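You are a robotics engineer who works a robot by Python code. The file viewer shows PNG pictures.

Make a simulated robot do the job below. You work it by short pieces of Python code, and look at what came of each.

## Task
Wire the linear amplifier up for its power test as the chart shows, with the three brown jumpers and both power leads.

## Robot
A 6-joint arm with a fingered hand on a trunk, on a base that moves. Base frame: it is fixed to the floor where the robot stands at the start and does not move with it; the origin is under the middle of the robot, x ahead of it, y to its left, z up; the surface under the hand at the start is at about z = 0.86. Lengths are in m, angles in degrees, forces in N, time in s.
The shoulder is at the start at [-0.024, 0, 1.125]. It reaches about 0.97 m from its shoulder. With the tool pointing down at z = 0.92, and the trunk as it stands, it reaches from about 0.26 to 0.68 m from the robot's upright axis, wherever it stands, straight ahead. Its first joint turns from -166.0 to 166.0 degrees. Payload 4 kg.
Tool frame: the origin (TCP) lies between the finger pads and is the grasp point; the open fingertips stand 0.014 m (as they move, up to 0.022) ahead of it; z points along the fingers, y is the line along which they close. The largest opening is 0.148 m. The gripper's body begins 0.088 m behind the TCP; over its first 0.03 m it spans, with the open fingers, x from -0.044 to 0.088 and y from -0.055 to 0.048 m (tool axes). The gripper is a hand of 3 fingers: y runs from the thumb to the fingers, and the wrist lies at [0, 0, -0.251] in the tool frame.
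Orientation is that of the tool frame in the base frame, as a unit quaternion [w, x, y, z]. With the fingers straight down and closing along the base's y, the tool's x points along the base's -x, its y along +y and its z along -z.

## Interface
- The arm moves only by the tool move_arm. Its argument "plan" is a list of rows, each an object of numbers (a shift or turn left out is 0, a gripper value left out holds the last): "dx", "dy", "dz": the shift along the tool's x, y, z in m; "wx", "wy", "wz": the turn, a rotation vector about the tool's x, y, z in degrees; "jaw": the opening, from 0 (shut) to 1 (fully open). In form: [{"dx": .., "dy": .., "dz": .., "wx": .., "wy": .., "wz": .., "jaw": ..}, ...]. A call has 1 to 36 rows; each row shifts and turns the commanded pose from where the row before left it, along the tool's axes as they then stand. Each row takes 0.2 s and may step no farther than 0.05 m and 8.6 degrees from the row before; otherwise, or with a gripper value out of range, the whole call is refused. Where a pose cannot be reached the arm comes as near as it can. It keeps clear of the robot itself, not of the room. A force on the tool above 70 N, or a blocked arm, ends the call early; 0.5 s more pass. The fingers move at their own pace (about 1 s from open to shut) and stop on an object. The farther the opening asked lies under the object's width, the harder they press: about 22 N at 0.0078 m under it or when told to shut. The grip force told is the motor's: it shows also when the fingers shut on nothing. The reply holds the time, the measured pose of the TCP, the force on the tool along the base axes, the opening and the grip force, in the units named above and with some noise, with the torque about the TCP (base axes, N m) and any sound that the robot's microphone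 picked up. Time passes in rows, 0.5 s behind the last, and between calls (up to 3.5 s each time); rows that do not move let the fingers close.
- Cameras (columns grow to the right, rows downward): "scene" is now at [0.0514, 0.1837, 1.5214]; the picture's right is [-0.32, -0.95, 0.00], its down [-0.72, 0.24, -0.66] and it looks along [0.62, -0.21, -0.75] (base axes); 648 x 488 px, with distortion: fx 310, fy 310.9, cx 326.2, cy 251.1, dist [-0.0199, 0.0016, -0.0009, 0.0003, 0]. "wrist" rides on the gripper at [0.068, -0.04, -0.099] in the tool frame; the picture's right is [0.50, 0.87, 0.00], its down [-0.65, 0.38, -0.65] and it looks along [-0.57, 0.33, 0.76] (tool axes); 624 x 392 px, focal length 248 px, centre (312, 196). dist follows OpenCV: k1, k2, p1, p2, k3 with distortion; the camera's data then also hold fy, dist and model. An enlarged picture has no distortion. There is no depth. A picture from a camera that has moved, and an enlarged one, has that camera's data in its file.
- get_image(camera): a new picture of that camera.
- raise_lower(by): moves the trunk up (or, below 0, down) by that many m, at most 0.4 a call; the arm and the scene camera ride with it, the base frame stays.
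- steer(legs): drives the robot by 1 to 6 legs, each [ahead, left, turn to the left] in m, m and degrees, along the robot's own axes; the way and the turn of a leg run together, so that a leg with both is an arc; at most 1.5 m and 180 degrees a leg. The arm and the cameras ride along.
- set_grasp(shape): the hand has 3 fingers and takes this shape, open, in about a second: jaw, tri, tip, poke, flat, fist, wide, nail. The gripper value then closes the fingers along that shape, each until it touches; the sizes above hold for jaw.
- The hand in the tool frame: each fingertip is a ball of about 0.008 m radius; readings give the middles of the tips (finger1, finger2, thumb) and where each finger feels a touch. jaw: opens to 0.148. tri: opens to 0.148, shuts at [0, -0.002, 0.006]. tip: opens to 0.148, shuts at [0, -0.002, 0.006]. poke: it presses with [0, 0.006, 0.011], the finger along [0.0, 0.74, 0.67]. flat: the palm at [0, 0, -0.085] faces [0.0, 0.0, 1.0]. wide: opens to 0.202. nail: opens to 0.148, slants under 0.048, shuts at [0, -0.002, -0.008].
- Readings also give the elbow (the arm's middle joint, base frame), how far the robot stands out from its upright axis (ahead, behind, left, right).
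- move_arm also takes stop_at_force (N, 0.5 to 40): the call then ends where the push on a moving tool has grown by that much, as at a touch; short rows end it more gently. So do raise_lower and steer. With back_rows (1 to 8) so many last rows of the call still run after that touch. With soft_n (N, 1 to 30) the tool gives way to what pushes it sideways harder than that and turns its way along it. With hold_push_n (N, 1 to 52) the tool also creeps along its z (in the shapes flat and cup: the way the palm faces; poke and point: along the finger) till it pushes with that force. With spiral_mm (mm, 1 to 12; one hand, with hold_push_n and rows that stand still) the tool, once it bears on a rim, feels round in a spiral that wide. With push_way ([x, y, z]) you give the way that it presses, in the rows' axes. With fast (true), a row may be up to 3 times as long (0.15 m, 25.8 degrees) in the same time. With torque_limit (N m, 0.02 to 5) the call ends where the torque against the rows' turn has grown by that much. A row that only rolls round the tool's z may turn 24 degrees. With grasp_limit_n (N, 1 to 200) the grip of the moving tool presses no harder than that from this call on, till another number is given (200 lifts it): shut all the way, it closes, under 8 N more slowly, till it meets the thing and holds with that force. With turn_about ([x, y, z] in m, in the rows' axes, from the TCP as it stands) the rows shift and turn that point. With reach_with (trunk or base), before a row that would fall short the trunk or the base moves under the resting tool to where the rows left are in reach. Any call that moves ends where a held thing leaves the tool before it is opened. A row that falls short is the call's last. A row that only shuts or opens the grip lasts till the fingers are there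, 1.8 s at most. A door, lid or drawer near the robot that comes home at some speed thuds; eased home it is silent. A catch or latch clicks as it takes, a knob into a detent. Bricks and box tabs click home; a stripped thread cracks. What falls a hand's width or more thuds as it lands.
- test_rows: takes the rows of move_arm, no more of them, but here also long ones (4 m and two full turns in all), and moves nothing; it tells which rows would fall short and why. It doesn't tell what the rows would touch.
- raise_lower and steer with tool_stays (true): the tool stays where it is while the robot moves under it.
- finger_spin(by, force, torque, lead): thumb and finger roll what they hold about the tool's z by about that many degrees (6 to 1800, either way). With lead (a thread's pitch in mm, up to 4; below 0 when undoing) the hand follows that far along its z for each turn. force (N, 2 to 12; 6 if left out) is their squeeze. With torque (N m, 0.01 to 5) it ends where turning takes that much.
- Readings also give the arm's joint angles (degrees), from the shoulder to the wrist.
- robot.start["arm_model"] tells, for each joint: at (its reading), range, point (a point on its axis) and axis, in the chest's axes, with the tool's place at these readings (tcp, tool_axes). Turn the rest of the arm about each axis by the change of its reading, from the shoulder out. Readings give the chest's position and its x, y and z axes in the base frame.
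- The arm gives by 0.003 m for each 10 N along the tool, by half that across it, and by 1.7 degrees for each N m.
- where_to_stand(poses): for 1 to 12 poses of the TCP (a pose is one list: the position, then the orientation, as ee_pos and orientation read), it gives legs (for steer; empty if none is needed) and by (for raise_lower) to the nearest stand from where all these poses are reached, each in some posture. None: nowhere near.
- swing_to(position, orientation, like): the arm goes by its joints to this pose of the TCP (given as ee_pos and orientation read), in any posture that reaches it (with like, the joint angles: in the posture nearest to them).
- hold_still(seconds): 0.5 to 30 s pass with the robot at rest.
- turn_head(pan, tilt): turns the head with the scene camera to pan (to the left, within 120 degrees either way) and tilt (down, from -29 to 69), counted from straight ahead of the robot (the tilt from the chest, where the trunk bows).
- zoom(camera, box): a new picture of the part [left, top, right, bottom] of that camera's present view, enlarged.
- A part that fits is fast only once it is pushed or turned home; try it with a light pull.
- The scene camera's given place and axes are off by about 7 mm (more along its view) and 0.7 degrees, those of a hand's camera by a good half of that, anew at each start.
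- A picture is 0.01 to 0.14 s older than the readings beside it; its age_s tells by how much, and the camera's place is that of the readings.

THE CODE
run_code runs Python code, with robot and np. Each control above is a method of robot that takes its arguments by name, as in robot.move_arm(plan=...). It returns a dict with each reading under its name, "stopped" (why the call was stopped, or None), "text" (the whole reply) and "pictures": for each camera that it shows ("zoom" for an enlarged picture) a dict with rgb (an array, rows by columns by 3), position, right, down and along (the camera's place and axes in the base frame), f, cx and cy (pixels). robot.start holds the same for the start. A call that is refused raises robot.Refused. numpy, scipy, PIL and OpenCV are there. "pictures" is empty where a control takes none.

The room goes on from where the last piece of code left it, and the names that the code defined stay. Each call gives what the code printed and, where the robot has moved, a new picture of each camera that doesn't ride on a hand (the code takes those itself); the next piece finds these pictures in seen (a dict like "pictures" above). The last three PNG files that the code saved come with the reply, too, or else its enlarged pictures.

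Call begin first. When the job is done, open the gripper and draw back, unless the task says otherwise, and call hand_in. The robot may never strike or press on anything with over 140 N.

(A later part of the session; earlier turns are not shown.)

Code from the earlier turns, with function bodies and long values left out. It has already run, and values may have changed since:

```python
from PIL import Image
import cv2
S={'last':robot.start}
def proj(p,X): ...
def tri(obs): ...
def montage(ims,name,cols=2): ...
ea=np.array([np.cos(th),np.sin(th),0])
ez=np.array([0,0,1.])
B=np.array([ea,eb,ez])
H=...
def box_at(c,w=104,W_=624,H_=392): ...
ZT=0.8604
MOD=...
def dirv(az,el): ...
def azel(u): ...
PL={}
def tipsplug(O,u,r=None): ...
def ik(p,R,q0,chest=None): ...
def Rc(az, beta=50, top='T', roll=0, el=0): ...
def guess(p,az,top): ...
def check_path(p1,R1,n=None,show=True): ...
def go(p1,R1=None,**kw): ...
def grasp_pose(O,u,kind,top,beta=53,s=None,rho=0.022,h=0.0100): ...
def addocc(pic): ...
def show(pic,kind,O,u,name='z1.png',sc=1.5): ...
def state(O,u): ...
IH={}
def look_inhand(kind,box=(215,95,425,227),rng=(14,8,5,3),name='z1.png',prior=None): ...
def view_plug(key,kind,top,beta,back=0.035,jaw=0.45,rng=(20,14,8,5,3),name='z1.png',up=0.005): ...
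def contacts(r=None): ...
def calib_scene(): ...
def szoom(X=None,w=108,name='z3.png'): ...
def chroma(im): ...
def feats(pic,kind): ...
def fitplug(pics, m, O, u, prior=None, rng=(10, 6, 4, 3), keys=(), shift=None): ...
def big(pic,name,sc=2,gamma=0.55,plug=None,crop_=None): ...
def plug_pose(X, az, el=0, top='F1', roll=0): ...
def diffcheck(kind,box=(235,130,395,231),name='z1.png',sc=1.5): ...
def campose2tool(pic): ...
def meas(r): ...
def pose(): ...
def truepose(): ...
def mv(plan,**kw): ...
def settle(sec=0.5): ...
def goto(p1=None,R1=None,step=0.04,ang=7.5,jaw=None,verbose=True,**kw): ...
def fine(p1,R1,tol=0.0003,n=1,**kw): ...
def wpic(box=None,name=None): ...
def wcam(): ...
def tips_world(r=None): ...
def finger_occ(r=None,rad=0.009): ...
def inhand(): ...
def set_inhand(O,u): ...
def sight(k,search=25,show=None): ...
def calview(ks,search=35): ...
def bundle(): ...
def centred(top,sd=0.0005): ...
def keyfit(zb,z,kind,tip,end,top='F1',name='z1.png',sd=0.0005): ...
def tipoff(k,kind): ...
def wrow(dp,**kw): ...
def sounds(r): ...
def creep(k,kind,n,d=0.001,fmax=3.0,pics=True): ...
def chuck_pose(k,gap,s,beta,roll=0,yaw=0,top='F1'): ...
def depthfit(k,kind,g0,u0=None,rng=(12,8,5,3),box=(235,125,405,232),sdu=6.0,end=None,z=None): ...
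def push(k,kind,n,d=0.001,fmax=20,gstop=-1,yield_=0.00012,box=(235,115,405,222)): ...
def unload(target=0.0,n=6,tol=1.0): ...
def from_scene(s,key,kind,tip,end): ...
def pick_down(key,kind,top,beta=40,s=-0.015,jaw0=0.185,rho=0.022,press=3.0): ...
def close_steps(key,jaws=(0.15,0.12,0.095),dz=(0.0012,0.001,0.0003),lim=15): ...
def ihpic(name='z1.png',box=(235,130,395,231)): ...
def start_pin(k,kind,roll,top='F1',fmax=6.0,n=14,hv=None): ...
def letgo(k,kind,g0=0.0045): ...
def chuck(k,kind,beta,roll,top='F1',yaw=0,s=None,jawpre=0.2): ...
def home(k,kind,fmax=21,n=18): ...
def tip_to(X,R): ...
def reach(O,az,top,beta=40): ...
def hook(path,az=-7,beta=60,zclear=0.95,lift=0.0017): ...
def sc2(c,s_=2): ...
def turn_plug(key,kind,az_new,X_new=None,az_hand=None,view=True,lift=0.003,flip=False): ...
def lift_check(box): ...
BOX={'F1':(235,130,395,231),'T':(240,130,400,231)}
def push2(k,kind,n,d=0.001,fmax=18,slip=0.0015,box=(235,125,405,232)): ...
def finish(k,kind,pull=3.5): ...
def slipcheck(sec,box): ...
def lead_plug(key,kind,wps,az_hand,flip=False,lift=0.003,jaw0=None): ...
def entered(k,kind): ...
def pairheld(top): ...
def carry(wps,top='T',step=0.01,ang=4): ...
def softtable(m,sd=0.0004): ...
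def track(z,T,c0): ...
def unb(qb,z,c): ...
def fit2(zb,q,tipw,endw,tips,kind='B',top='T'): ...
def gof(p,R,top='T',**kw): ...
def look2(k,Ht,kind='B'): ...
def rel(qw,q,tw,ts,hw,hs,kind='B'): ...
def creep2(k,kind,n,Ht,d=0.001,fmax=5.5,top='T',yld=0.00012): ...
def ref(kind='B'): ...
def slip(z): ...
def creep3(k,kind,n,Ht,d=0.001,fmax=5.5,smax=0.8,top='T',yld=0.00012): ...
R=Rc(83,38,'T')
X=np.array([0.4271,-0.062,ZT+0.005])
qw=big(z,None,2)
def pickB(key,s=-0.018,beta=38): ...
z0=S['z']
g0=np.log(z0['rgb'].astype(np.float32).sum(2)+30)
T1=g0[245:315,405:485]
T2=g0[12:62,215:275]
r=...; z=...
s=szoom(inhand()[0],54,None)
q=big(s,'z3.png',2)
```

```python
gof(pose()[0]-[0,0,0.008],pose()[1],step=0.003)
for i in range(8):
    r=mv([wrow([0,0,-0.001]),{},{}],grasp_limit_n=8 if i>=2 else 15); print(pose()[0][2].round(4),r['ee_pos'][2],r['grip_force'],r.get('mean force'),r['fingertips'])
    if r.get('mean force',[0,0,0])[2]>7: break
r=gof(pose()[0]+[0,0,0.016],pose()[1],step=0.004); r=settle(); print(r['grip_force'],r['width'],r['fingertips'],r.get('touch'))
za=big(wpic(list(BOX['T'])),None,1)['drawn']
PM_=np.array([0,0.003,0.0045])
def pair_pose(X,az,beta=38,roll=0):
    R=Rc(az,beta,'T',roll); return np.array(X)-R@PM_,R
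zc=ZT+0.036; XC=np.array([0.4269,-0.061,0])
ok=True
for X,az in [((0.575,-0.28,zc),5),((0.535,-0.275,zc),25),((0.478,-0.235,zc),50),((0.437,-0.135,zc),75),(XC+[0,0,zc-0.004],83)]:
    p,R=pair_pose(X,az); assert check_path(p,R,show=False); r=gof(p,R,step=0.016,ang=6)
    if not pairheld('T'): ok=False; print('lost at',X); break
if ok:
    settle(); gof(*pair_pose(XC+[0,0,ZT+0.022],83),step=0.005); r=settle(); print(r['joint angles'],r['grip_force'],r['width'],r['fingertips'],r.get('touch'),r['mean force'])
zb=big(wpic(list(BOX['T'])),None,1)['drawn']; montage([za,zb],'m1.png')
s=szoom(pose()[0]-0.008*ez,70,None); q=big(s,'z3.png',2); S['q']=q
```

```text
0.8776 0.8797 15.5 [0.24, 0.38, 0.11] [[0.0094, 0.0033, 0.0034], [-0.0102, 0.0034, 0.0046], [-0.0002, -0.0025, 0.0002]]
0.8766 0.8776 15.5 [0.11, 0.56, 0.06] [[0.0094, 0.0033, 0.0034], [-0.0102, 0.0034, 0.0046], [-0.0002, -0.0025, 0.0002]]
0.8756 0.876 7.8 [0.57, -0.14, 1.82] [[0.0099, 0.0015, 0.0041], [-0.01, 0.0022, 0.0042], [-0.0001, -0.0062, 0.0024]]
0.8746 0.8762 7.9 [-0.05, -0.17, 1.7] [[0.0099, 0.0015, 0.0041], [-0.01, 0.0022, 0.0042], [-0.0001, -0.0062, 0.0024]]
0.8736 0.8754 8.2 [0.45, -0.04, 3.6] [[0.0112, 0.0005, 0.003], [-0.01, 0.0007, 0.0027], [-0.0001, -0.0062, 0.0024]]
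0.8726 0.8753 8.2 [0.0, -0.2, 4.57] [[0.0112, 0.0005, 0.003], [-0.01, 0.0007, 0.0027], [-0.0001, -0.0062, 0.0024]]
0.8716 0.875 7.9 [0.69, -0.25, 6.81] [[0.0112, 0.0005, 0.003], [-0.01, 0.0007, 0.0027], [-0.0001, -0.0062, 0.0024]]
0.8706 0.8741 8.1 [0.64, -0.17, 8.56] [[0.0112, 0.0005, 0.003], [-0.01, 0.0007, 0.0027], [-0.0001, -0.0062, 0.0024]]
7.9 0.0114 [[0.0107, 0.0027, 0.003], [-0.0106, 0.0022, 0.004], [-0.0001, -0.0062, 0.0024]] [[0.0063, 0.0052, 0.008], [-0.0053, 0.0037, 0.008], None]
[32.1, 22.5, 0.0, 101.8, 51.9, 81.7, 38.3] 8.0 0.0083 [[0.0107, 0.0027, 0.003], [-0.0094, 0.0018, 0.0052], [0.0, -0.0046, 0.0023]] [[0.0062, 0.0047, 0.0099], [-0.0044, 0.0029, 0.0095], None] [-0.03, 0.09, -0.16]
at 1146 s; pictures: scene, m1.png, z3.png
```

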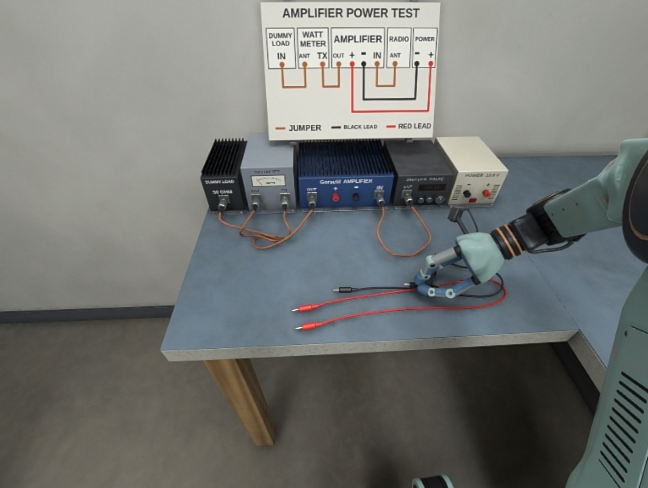

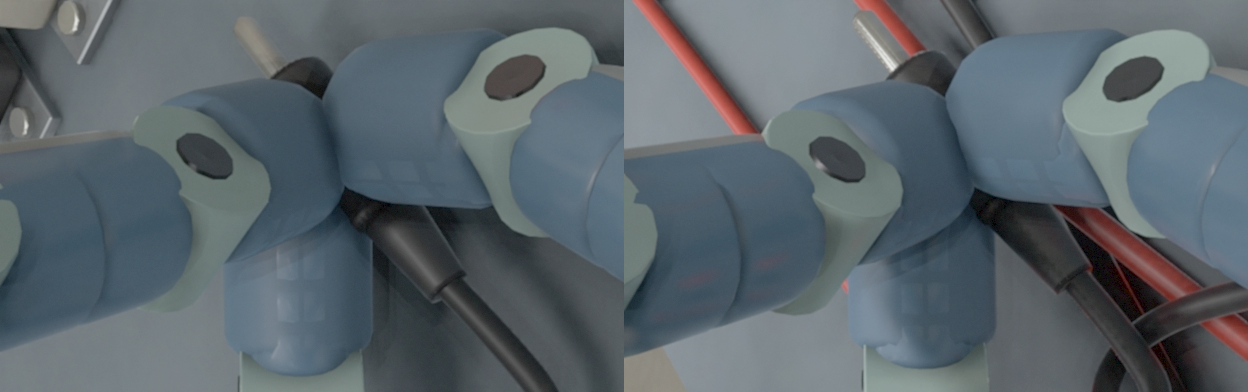

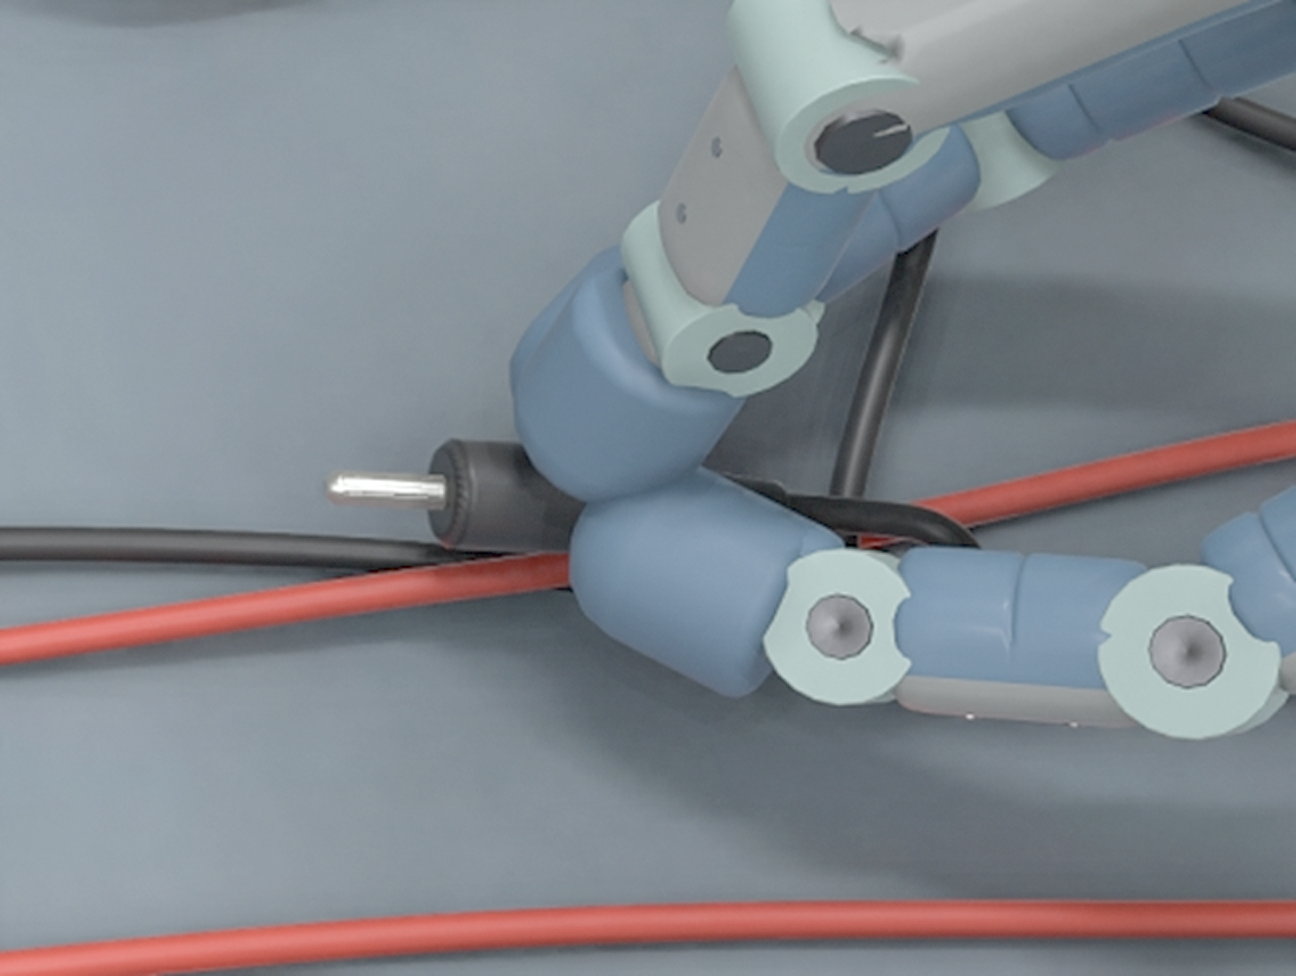

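```python
def pairz():
    T=tips_world(); return round((0.5*(T[0][2]+T[1][2])-ZT)*1000,1)
ims=[]; lim=8
for i in range(22):
    r=mv([wrow([0,0,-0.001]),{},{}],grasp_limit_n=lim)
    if r['stopped']: print(r['stopped']); r=settle()
    F=np.array(r.get('mean force',r['contact_force']))
    print(pairz(),lim,r['grip_force'],r['width'],F,(np.array(r['fingertips'])*1000).round(1).tolist(),[None if t is None else (np.array(t)*1000).round(1).tolist() for t in r.get('touch',[])])
    ims.append(big(wpic(list(BOX['T'])),None,1)['drawn'])
    if F[2]>2: lim=3
    if F[2]>12 or pairz()<9.6: break
montage([ims[0],ims[len(ims)//3],ims[2*len(ims)//3],ims[-1]],'m1.png')
s=szoom(pose()[0]-0.008*ez,70,None); q=big(s,'z3.png',2); S['q']=q
```

```text
22.1 8 7.8 0.0083 [-0.57 -0.15 -0.35] [[10.7, 2.7, 3.0], [-9.4, 1.8, 5.2], [0.0, -4.6, 2.3]] [[6.1, 4.5, 10.6], [-4.3, 3.8, 9.6], None]
21.1 8 7.3 0.0083 [-0.1   0.03 -0.06] [[10.7, 2.7, 3.0], [-9.4, 1.8, 5.2], [0.0, -4.6, 2.3]] [[5.5, 4.9, 9.7], [-5.0, 3.6, 8.8], None]
20.2 8 8.2 0.0083 [-0.22 -0.08  0.81] [[10.7, 2.7, 3.0], [-8.7, 2.3, 4.0], [0.0, -4.6, 2.3]] [[6.0, 4.7, 8.4], [-5.2, 4.3, 9.6], None]
19.6 8 7.5 0.0083 [0.53 0.32 1.76] [[10.5, 2.0, 3.8], [-8.6, 0.8, 4.9], [0.0, -4.6, 2.3]] [[5.6, 4.4, 9.2], [-5.1, 5.0, 9.7], None]
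19.3 8 4.4 0.0064 [-0.04  0.87  2.98] [[10.5, 2.0, 3.8], [-9.4, 0.8, 5.4], [0.3, -6.3, 3.6]] [[5.4, 3.4, 7.9], [-5.2, 3.7, 8.5], [0.4, -1.9, 6.8]]
17.9 3 0.4 0.004 [-0.44  1.96  4.74] [[9.4, 1.9, 5.1], [-10.2, 0.5, 5.1], [-0.2, -7.3, 4.5]] [[5.1, 4.1, 7.7], [-4.5, 3.1, 7.0], [-1.4, -3.2, 9.2]]
17.5 3 0.3 0.0037 [-0.2   2.29  5.17] [[9.4, 1.9, 5.1], [-10.2, 0.5, 5.1], [0.2, -7.7, 5.4]] [[5.2, 4.5, 7.6], [-4.9, 2.9, 7.9], [-0.2, -3.7, 10.3]]
17.4 3 0.9 0.0037 [-0.67  2.19  6.18] [[10.6, 1.6, 4.9], [-10.1, -0.5, 4.4], [-0.2, -8.3, 5.3]] [[5.1, 3.0, 6.8], [-6.4, 2.3, 6.4], [0.4, -3.7, 10.0]]
17.7 3 0.2 0.0037 [-0.43  1.93  6.29] [[10.6, 1.6, 4.9], [-10.1, -0.5, 4.4], [-0.2, -8.3, 5.3]] [[4.4, 3.8, 7.3], [-5.8, 3.0, 6.8], [0.3, -4.4, 10.3]]
13.3 3 0.4 0.0039 [-3.74  0.88  5.8 ] [[9.6, 3.8, 5.1], [-13.0, 0.0, 6.0], [-0.2, -8.3, 5.3]] [[2.9, 3.9, 5.6], [-7.4, 2.9, 7.4], [-1.8, -3.9, 10.1]]
12.6 3 0.1 0.0039 [-3.81  1.53  5.98] [[10.4, 4.3, 5.7], [-13.0, 0.0, 6.0], [0.2, -10.4, 6.1]] [[2.9, 4.9, 7.1], [-7.7, 2.2, 7.8], [-1.3, -4.3, 11.0]]
12.2 3 0.2 0.0039 [-3.78  1.11  6.63] [[10.4, 4.3, 5.7], [-13.0, 0.0, 6.0], [0.2, -10.4, 6.1]] [[3.7, 3.4, 6.5], [-8.5, 2.2, 7.2], [-1.0, -5.2, 9.6]]
12.6 3 0.0 0.004 [-4.04  0.72  8.44] [[10.9, 3.4, 4.6], [-14.1, -0.3, 6.0], [0.2, -10.4, 6.1]] [[2.6, 3.9, 6.7], [-9.3, 1.6, 7.4], [-1.1, -4.5, 9.6]]
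12.6 3 0.1 0.0042 [-4.69  1.52  9.53] [[10.3, 2.6, 4.8], [-13.6, -1.6, 6.1], [0.2, -10.4, 6.1]] [[2.6, 3.6, 7.0], [-8.6, 2.2, 6.7], [-1.5, -4.6, 10.4]]
8.8 3 0.2 0.0043 [-2.55  1.54  8.92] [[9.9, 3.8, 4.8], [-12.3, 2.8, 6.1], [-0.5, -13.0, 8.9]] [[4.2, 1.2, 6.8], [-11.7, 5.9, 10.7], [-1.3, -7.3, 11.4]]
at 1161 s; pictures: scene, m1.png, z3.png
```

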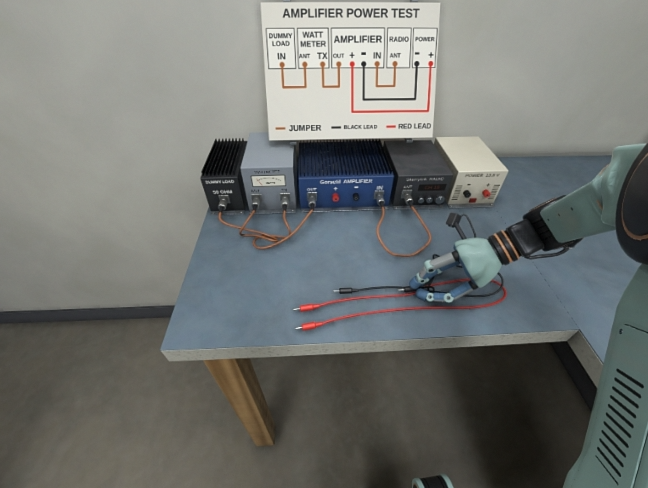

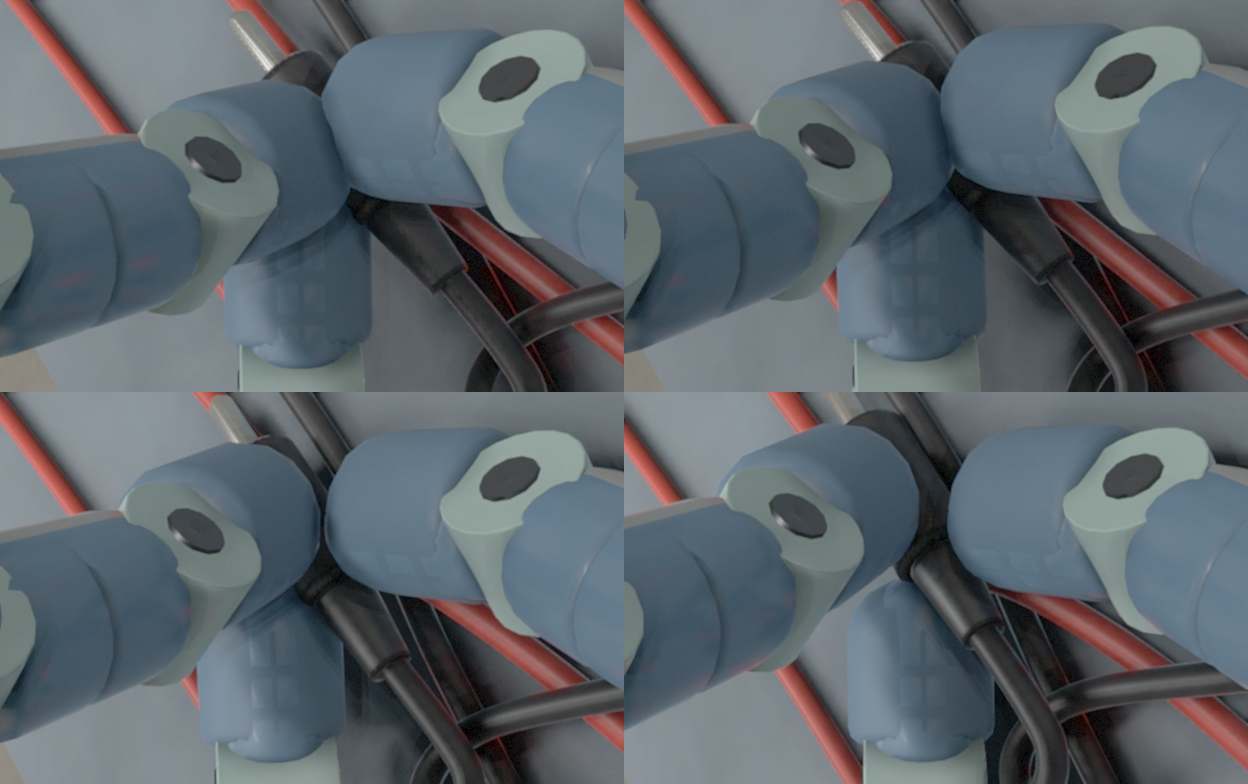

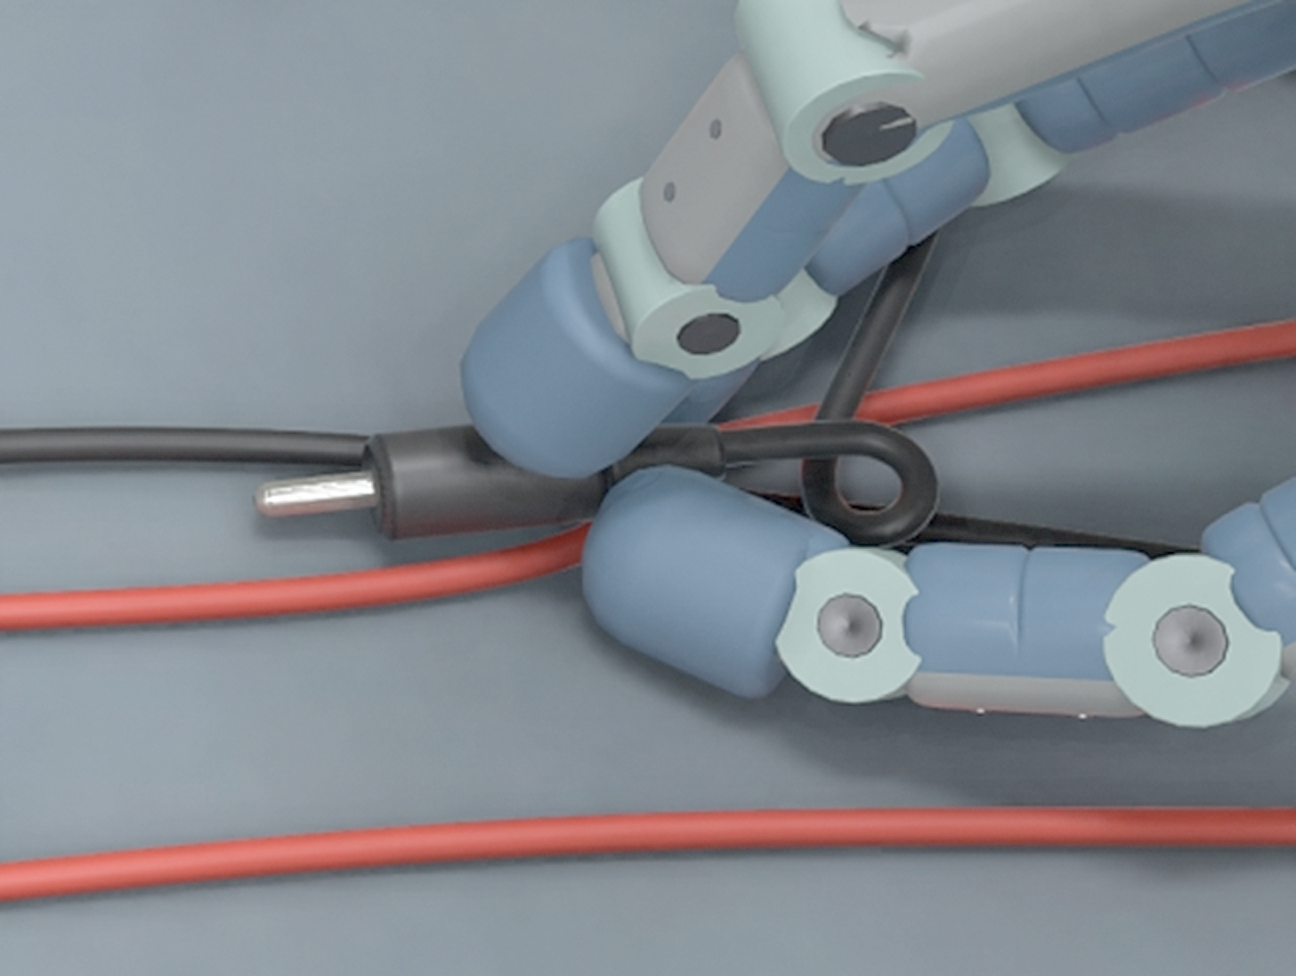

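```python
r=settle(); print(r['mean force'],r['ee_pos'],pose()[0])
z=ihpic(box=(225,105,405,218))
s=szoom(pose()[0]+0.005*dirv(83,0)-0.008*ez,70,None); q=big(s,'z3.png',2); S['q']=q; S['s']=s
```

```text
[-0.88, 1.36, 7.11] [0.4278, -0.0628, 0.8754] [ 0.4265 -0.0626  0.8728]
at 1162 s; pictures: scene, z1.png, z3.png
```

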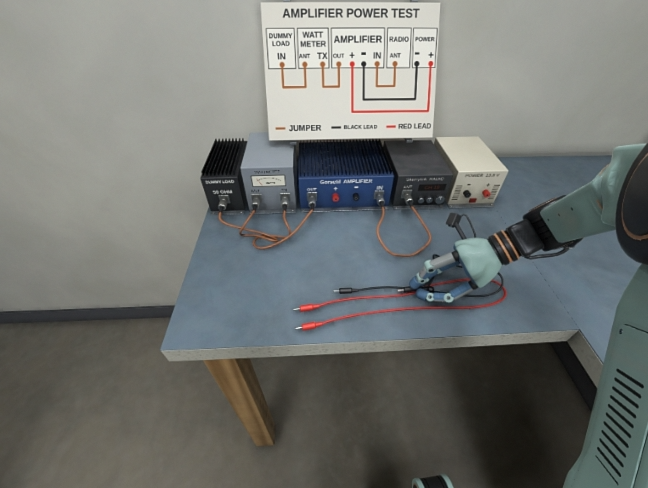

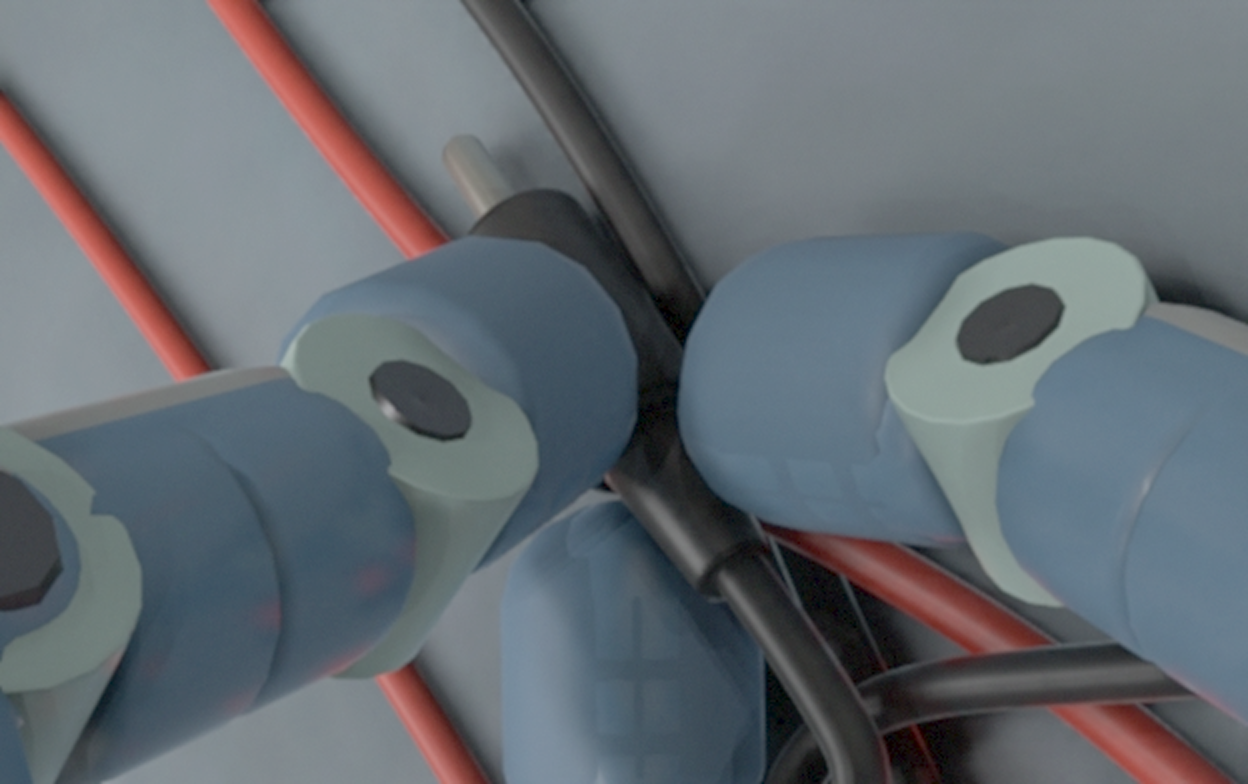

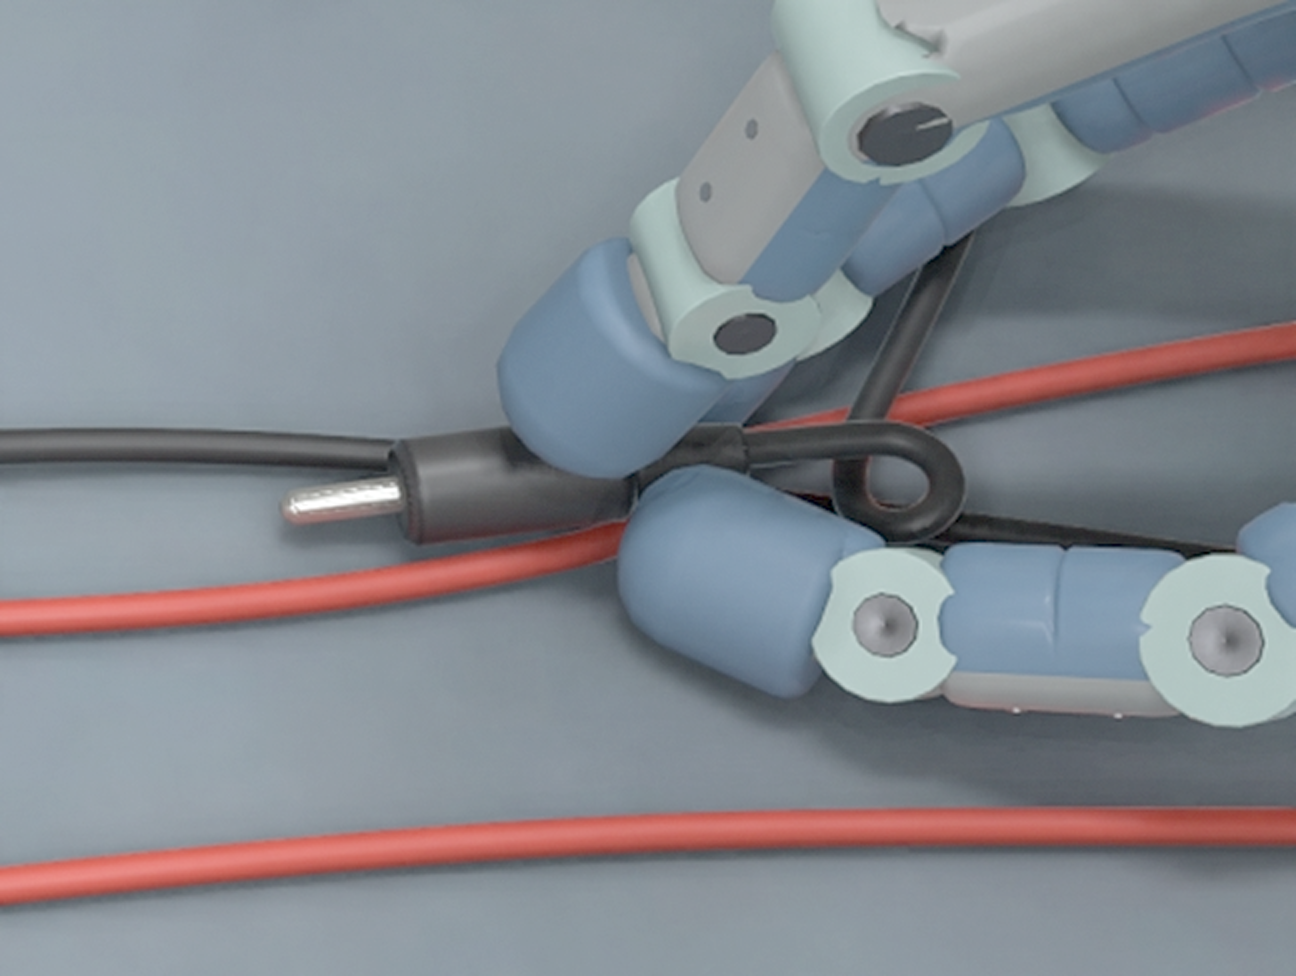

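```python
def tri_plug(zb,q,tw,ew,ts,es,kind='B'):
    m=MOD[kind]; T,e1=tri([(zb,)+tw,(q,)+ts]); E,e2=tri([(zb,)+ew,(q,)+es]); u=T-E; L=np.linalg.norm(u); u/=L
    O=0.5*(T-(m['pin']-m['pr'])*u+E+(m['L']+m['bl'])*u)
    print('L',round(L*1000,1),'miss',np.round(np.array(e1+e2)*1000,1),'O',O,'azel',np.round(azel(u),1),'axis height at s=0,10,18,24,37:',[round((O-s_/1000*u)[2]*1000-ZT*1000,1) for s_ in (0,10,18,24,37)])
    print(tipsplug(O,u).tolist()); return O,u
PL['Ka']=tri_plug(S['zb'],S['q'],(465,154),(733,569),(298,507),(747,450))
print(pairz())
```

```text
L 49.3 miss [0.2 0.2 0.1 0.1] O [ 0.429  -0.0301  0.8663] azel [83.3 -7.9] axis height at s=0,10,18,24,37: [np.float64(5.9), np.float64(7.2), np.float64(8.3), np.float64(9.2), np.float64(11.0)]
[[-31.4, -10.9, -1.9], [-29.6, 9.8, -1.7], [-20.9, -1.4, 11.7]]
8.3
at 1162 s; pictures: none, as the robot has not moved
```

```python
r=mv([wrow([0,0,0.001],jaw=0.0),{},{},{}],grasp_limit_n=8); print(r['grip_force'],r['width'],r['fingertips'],r.get('touch'),r.get('mean force'))
set_inhand(*PL['Ka'])
r=gof(pose()[0]+[0,0,0.018],pose()[1],step=0.003); r=settle(); print(r['grip_force'],r['width'],r['fingertips'],r.get('touch'),r.get('mean force'))
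z=ihpic(box=(225,105,405,218))
s=szoom(pose()[0]+0.005*dirv(83,0)-0.008*ez,70,None); q=big(s,'z3.png',2); S['q']=q; S['s']=s
```

```text
7.7 0.0041 [[0.0091, 0.0029, 0.0047], [-0.0097, 0.0029, 0.0063], [-0.0004, -0.0115, 0.0072]] [[0.003, 0.0013, 0.0064], [-0.0053, 0.0023, 0.0055], [-0.0004, -0.0071, 0.0091]] [-0.38, 1.66, 4.44]
7.6 0.0032 [[0.0091, 0.0029, 0.0047], [-0.0097, 0.0029, 0.0063], [-0.0002, -0.0056, 0.0031]] [[0.0031, 0.0023, 0.0065], [-0.0039, 0.0023, 0.0069], [-0.0005, -0.0023, 0.0083]] [-0.16, 0.03, -0.39]
at 1165 s; pictures: scene, z1.png, z3.png
```

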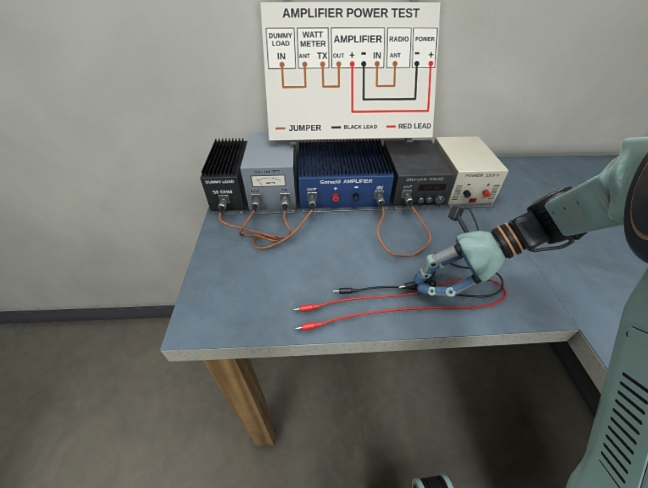

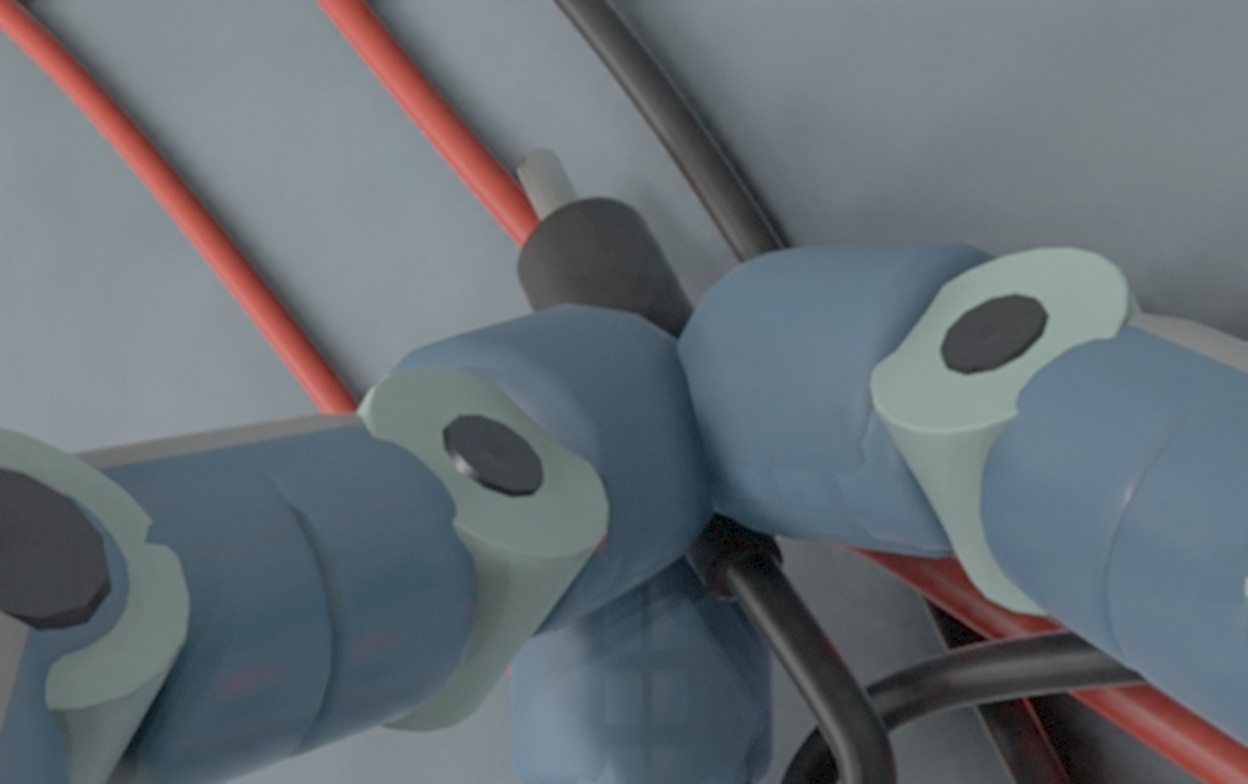

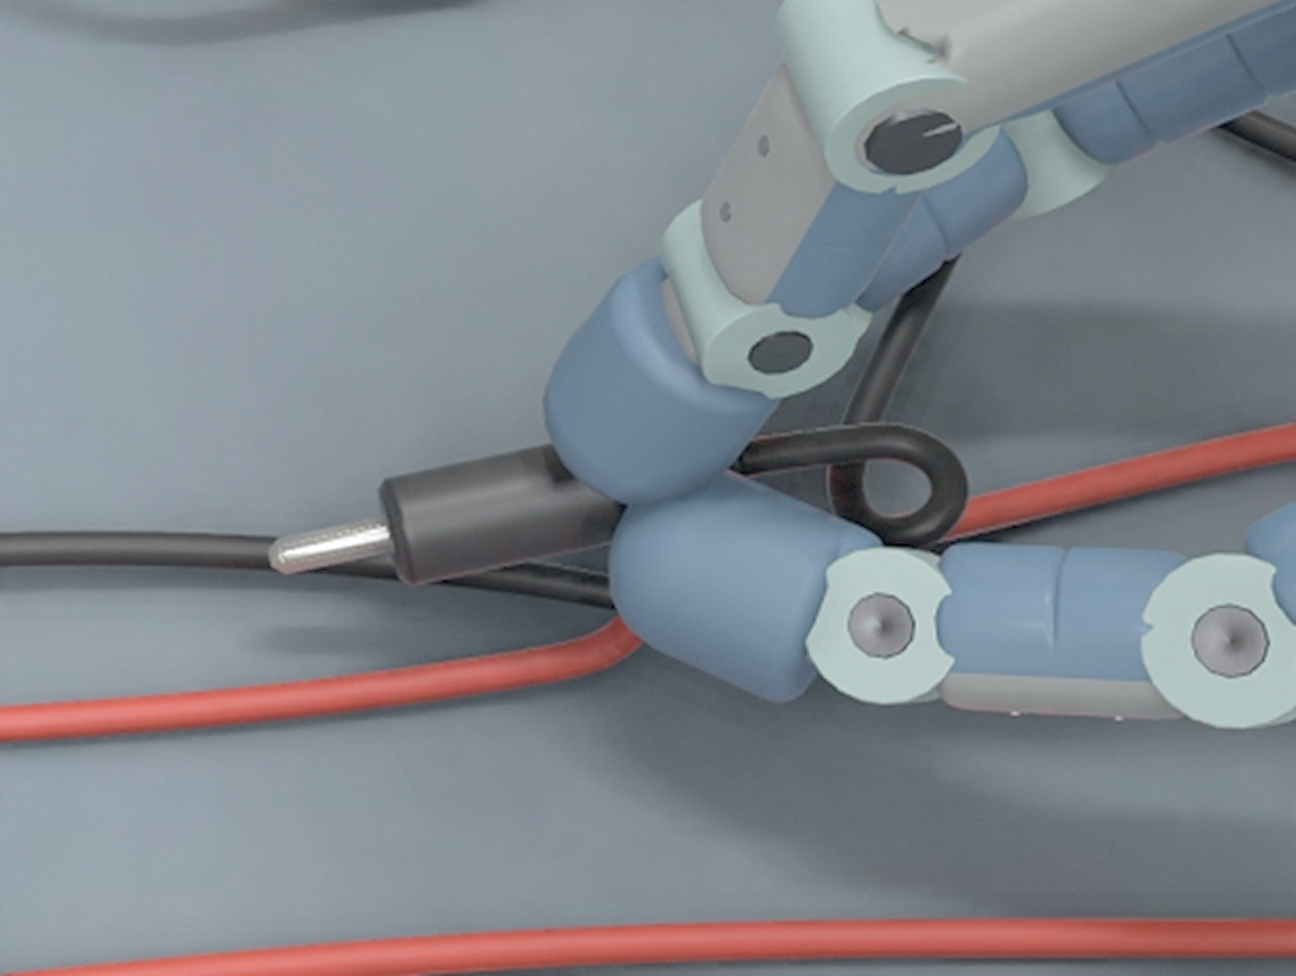

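```python
O,u=tri_plug(S['zb'],S['q'],(540,170),(740,568),(288,555),(745,456)); set_inhand(O,u); print(IH)
z0=S['z']; g0=np.log(z0['rgb'].astype(np.float32).sum(2)+30)
T1=g0[262:312,345:400]; T2=g0[85:145,255:335]
for i in range(4):
    r=settle(1.0); z=wpic([225,105,405,218])
    print(track(z,T1,(345,262)),track(z,T2,(255,85)),r['grip_force'],r['width'],r['fingertips'],r.get('touch'))
z=ihpic(box=(225,105,405,218)); big(z,'z1.png',2,plug=('B',)+inhand())
```

```text
L 49.4 miss [0.4 0.4 0.1 0.1] O [ 0.4302 -0.0316  0.8775] azel [ 83.1 -16.7] axis height at s=0,10,18,24,37: [np.float64(17.1), np.float64(20.0), np.float64(22.3), np.float64(24.0), np.float64(27.8)]
[[-30.9, -9.5, 0.1], [-29.4, 9.3, -0.5], [-29.3, -0.2, 8.6]]
{'O': array([-0.0005, -0.0084,  0.0335]), 'u': array([-0.002 , -0.3665,  0.9304])}
(array([0, 0]), 0.9937410950660706) (array([0, 0]), 0.998568058013916) 7.7 0.0032 [[0.0091, 0.0029, 0.0047], [-0.0097, 0.0029, 0.0063], [-0.0002, -0.0056, 0.0031]] [[0.0031, 0.0029, 0.006], [-0.0042, 0.0037, 0.0069], [0.0006, -0.002, 0.008]]
(array([0, 0]), 0.9934960603713989) (array([0, 0]), 0.9985608458518982) 8.2 0.0032 [[0.0091, 0.0029, 0.0047], [-0.0097, 0.0029, 0.0063], [-0.0002, -0.0056, 0.0031]] [[0.0027, 0.0038, 0.0059], [-0.0042, 0.0028, 0.0067], [0.0006, -0.0024, 0.0073]]
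(array([0, 0]), 0.9934903979301453) (array([0, 0]), 0.9985950589179993) 7.6 0.0032 [[0.0091, 0.0029, 0.0047], [-0.0097, 0.0029, 0.0063], [-0.0002, -0.0056, 0.0031]] [[0.0035, 0.0031, 0.0069], [-0.0038, 0.0035, 0.0075], [0.0002, -0.0023, 0.0086]]
(array([0, 0]), 0.9932492971420288) (array([0, 0]), 0.9985666871070862) 7.8 0.0032 [[0.0091, 0.0029, 0.0047], [-0.0097, 0.0029, 0.0063], [-0.0002, -0.0056, 0.0031]] [[0.0028, 0.0038, 0.0066], [-0.0041, 0.0033, 0.0065], [-0.0001, -0.002, 0.0077]]
at 1169 s; pictures: scene, z1.png
```

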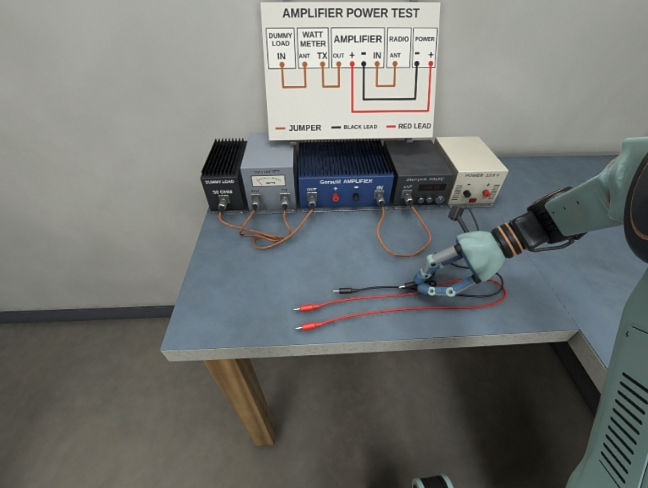

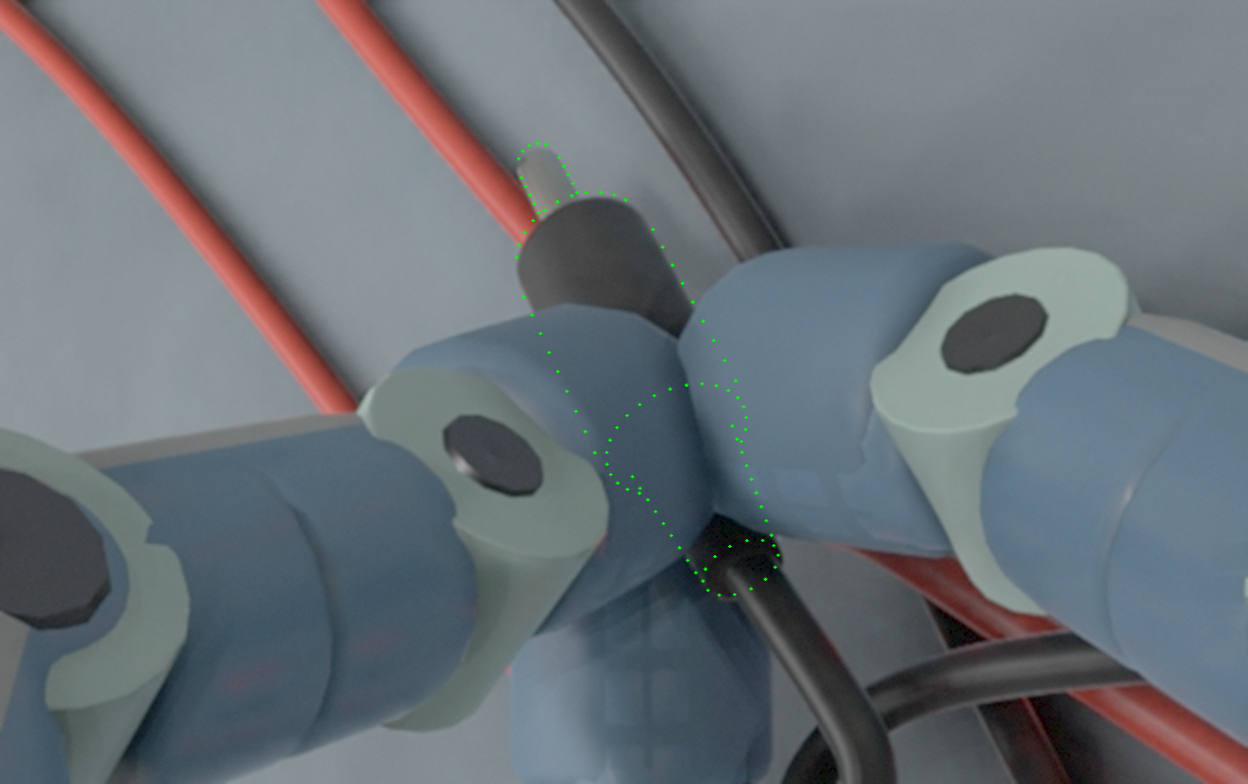

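```python
k='PM'; Ht=H[k]+B.T@np.array([-0.001,0.0,0.0005])
def carry2(wps,step=0.014,ang=5):
    for X,az,el,rl in wps:
        p,R=plug_pose(np.array(X),az,roll=rl,top='T',el=el); assert check_path(p,R,show=False); r=gof(p,R,step=step,ang=ang)
        if r['stopped'] or not pairheld('T'): print('problem at',X,r['stopped']); return False
    r=settle(); print(r['joint angles'],r['grip_force'],r['width'],r['fingertips'],r.get('touch'),r['mean force']); return True
carry2([((0.432,-0.04,0.905),83,-16,0),((0.445,-0.105,0.91),75,-14,0),((0.497,-0.21,0.91),50,-10,0),((0.56,-0.262,0.91),25,-6,0),((0.605,-0.278,0.908),5,-2,3),(Ht-0.035*ea,-7.2,0,5)])
z=ihpic(box=(225,105,405,218)); print(track(z,T1,(345,262)),track(z,T2,(255,85)))
s=szoom(inhand()[0],54,None); q=big(s,'z3.png',2,plug=('B',)+inhand()); S['q']=q
```

```text
[34.0, 23.5, 0.0, 110.4, 134.8, 42.6, 37.7] 7.9 0.0026 [[0.0091, 0.0029, 0.0047], [-0.0088, 0.0028, 0.0061], [0.0, -0.0033, 0.0035]] [[0.003, 0.0035, 0.0062], [-0.004, 0.0024, 0.006], [0.0005, 0.0017, 0.0059]] [0.17, -0.27, -0.15]
(array([7, 5]), 0.7678852677345276) (array([14,  4]), 0.8845741748809814)
at 1178 s; pictures: scene, z1.png, z3.png
```

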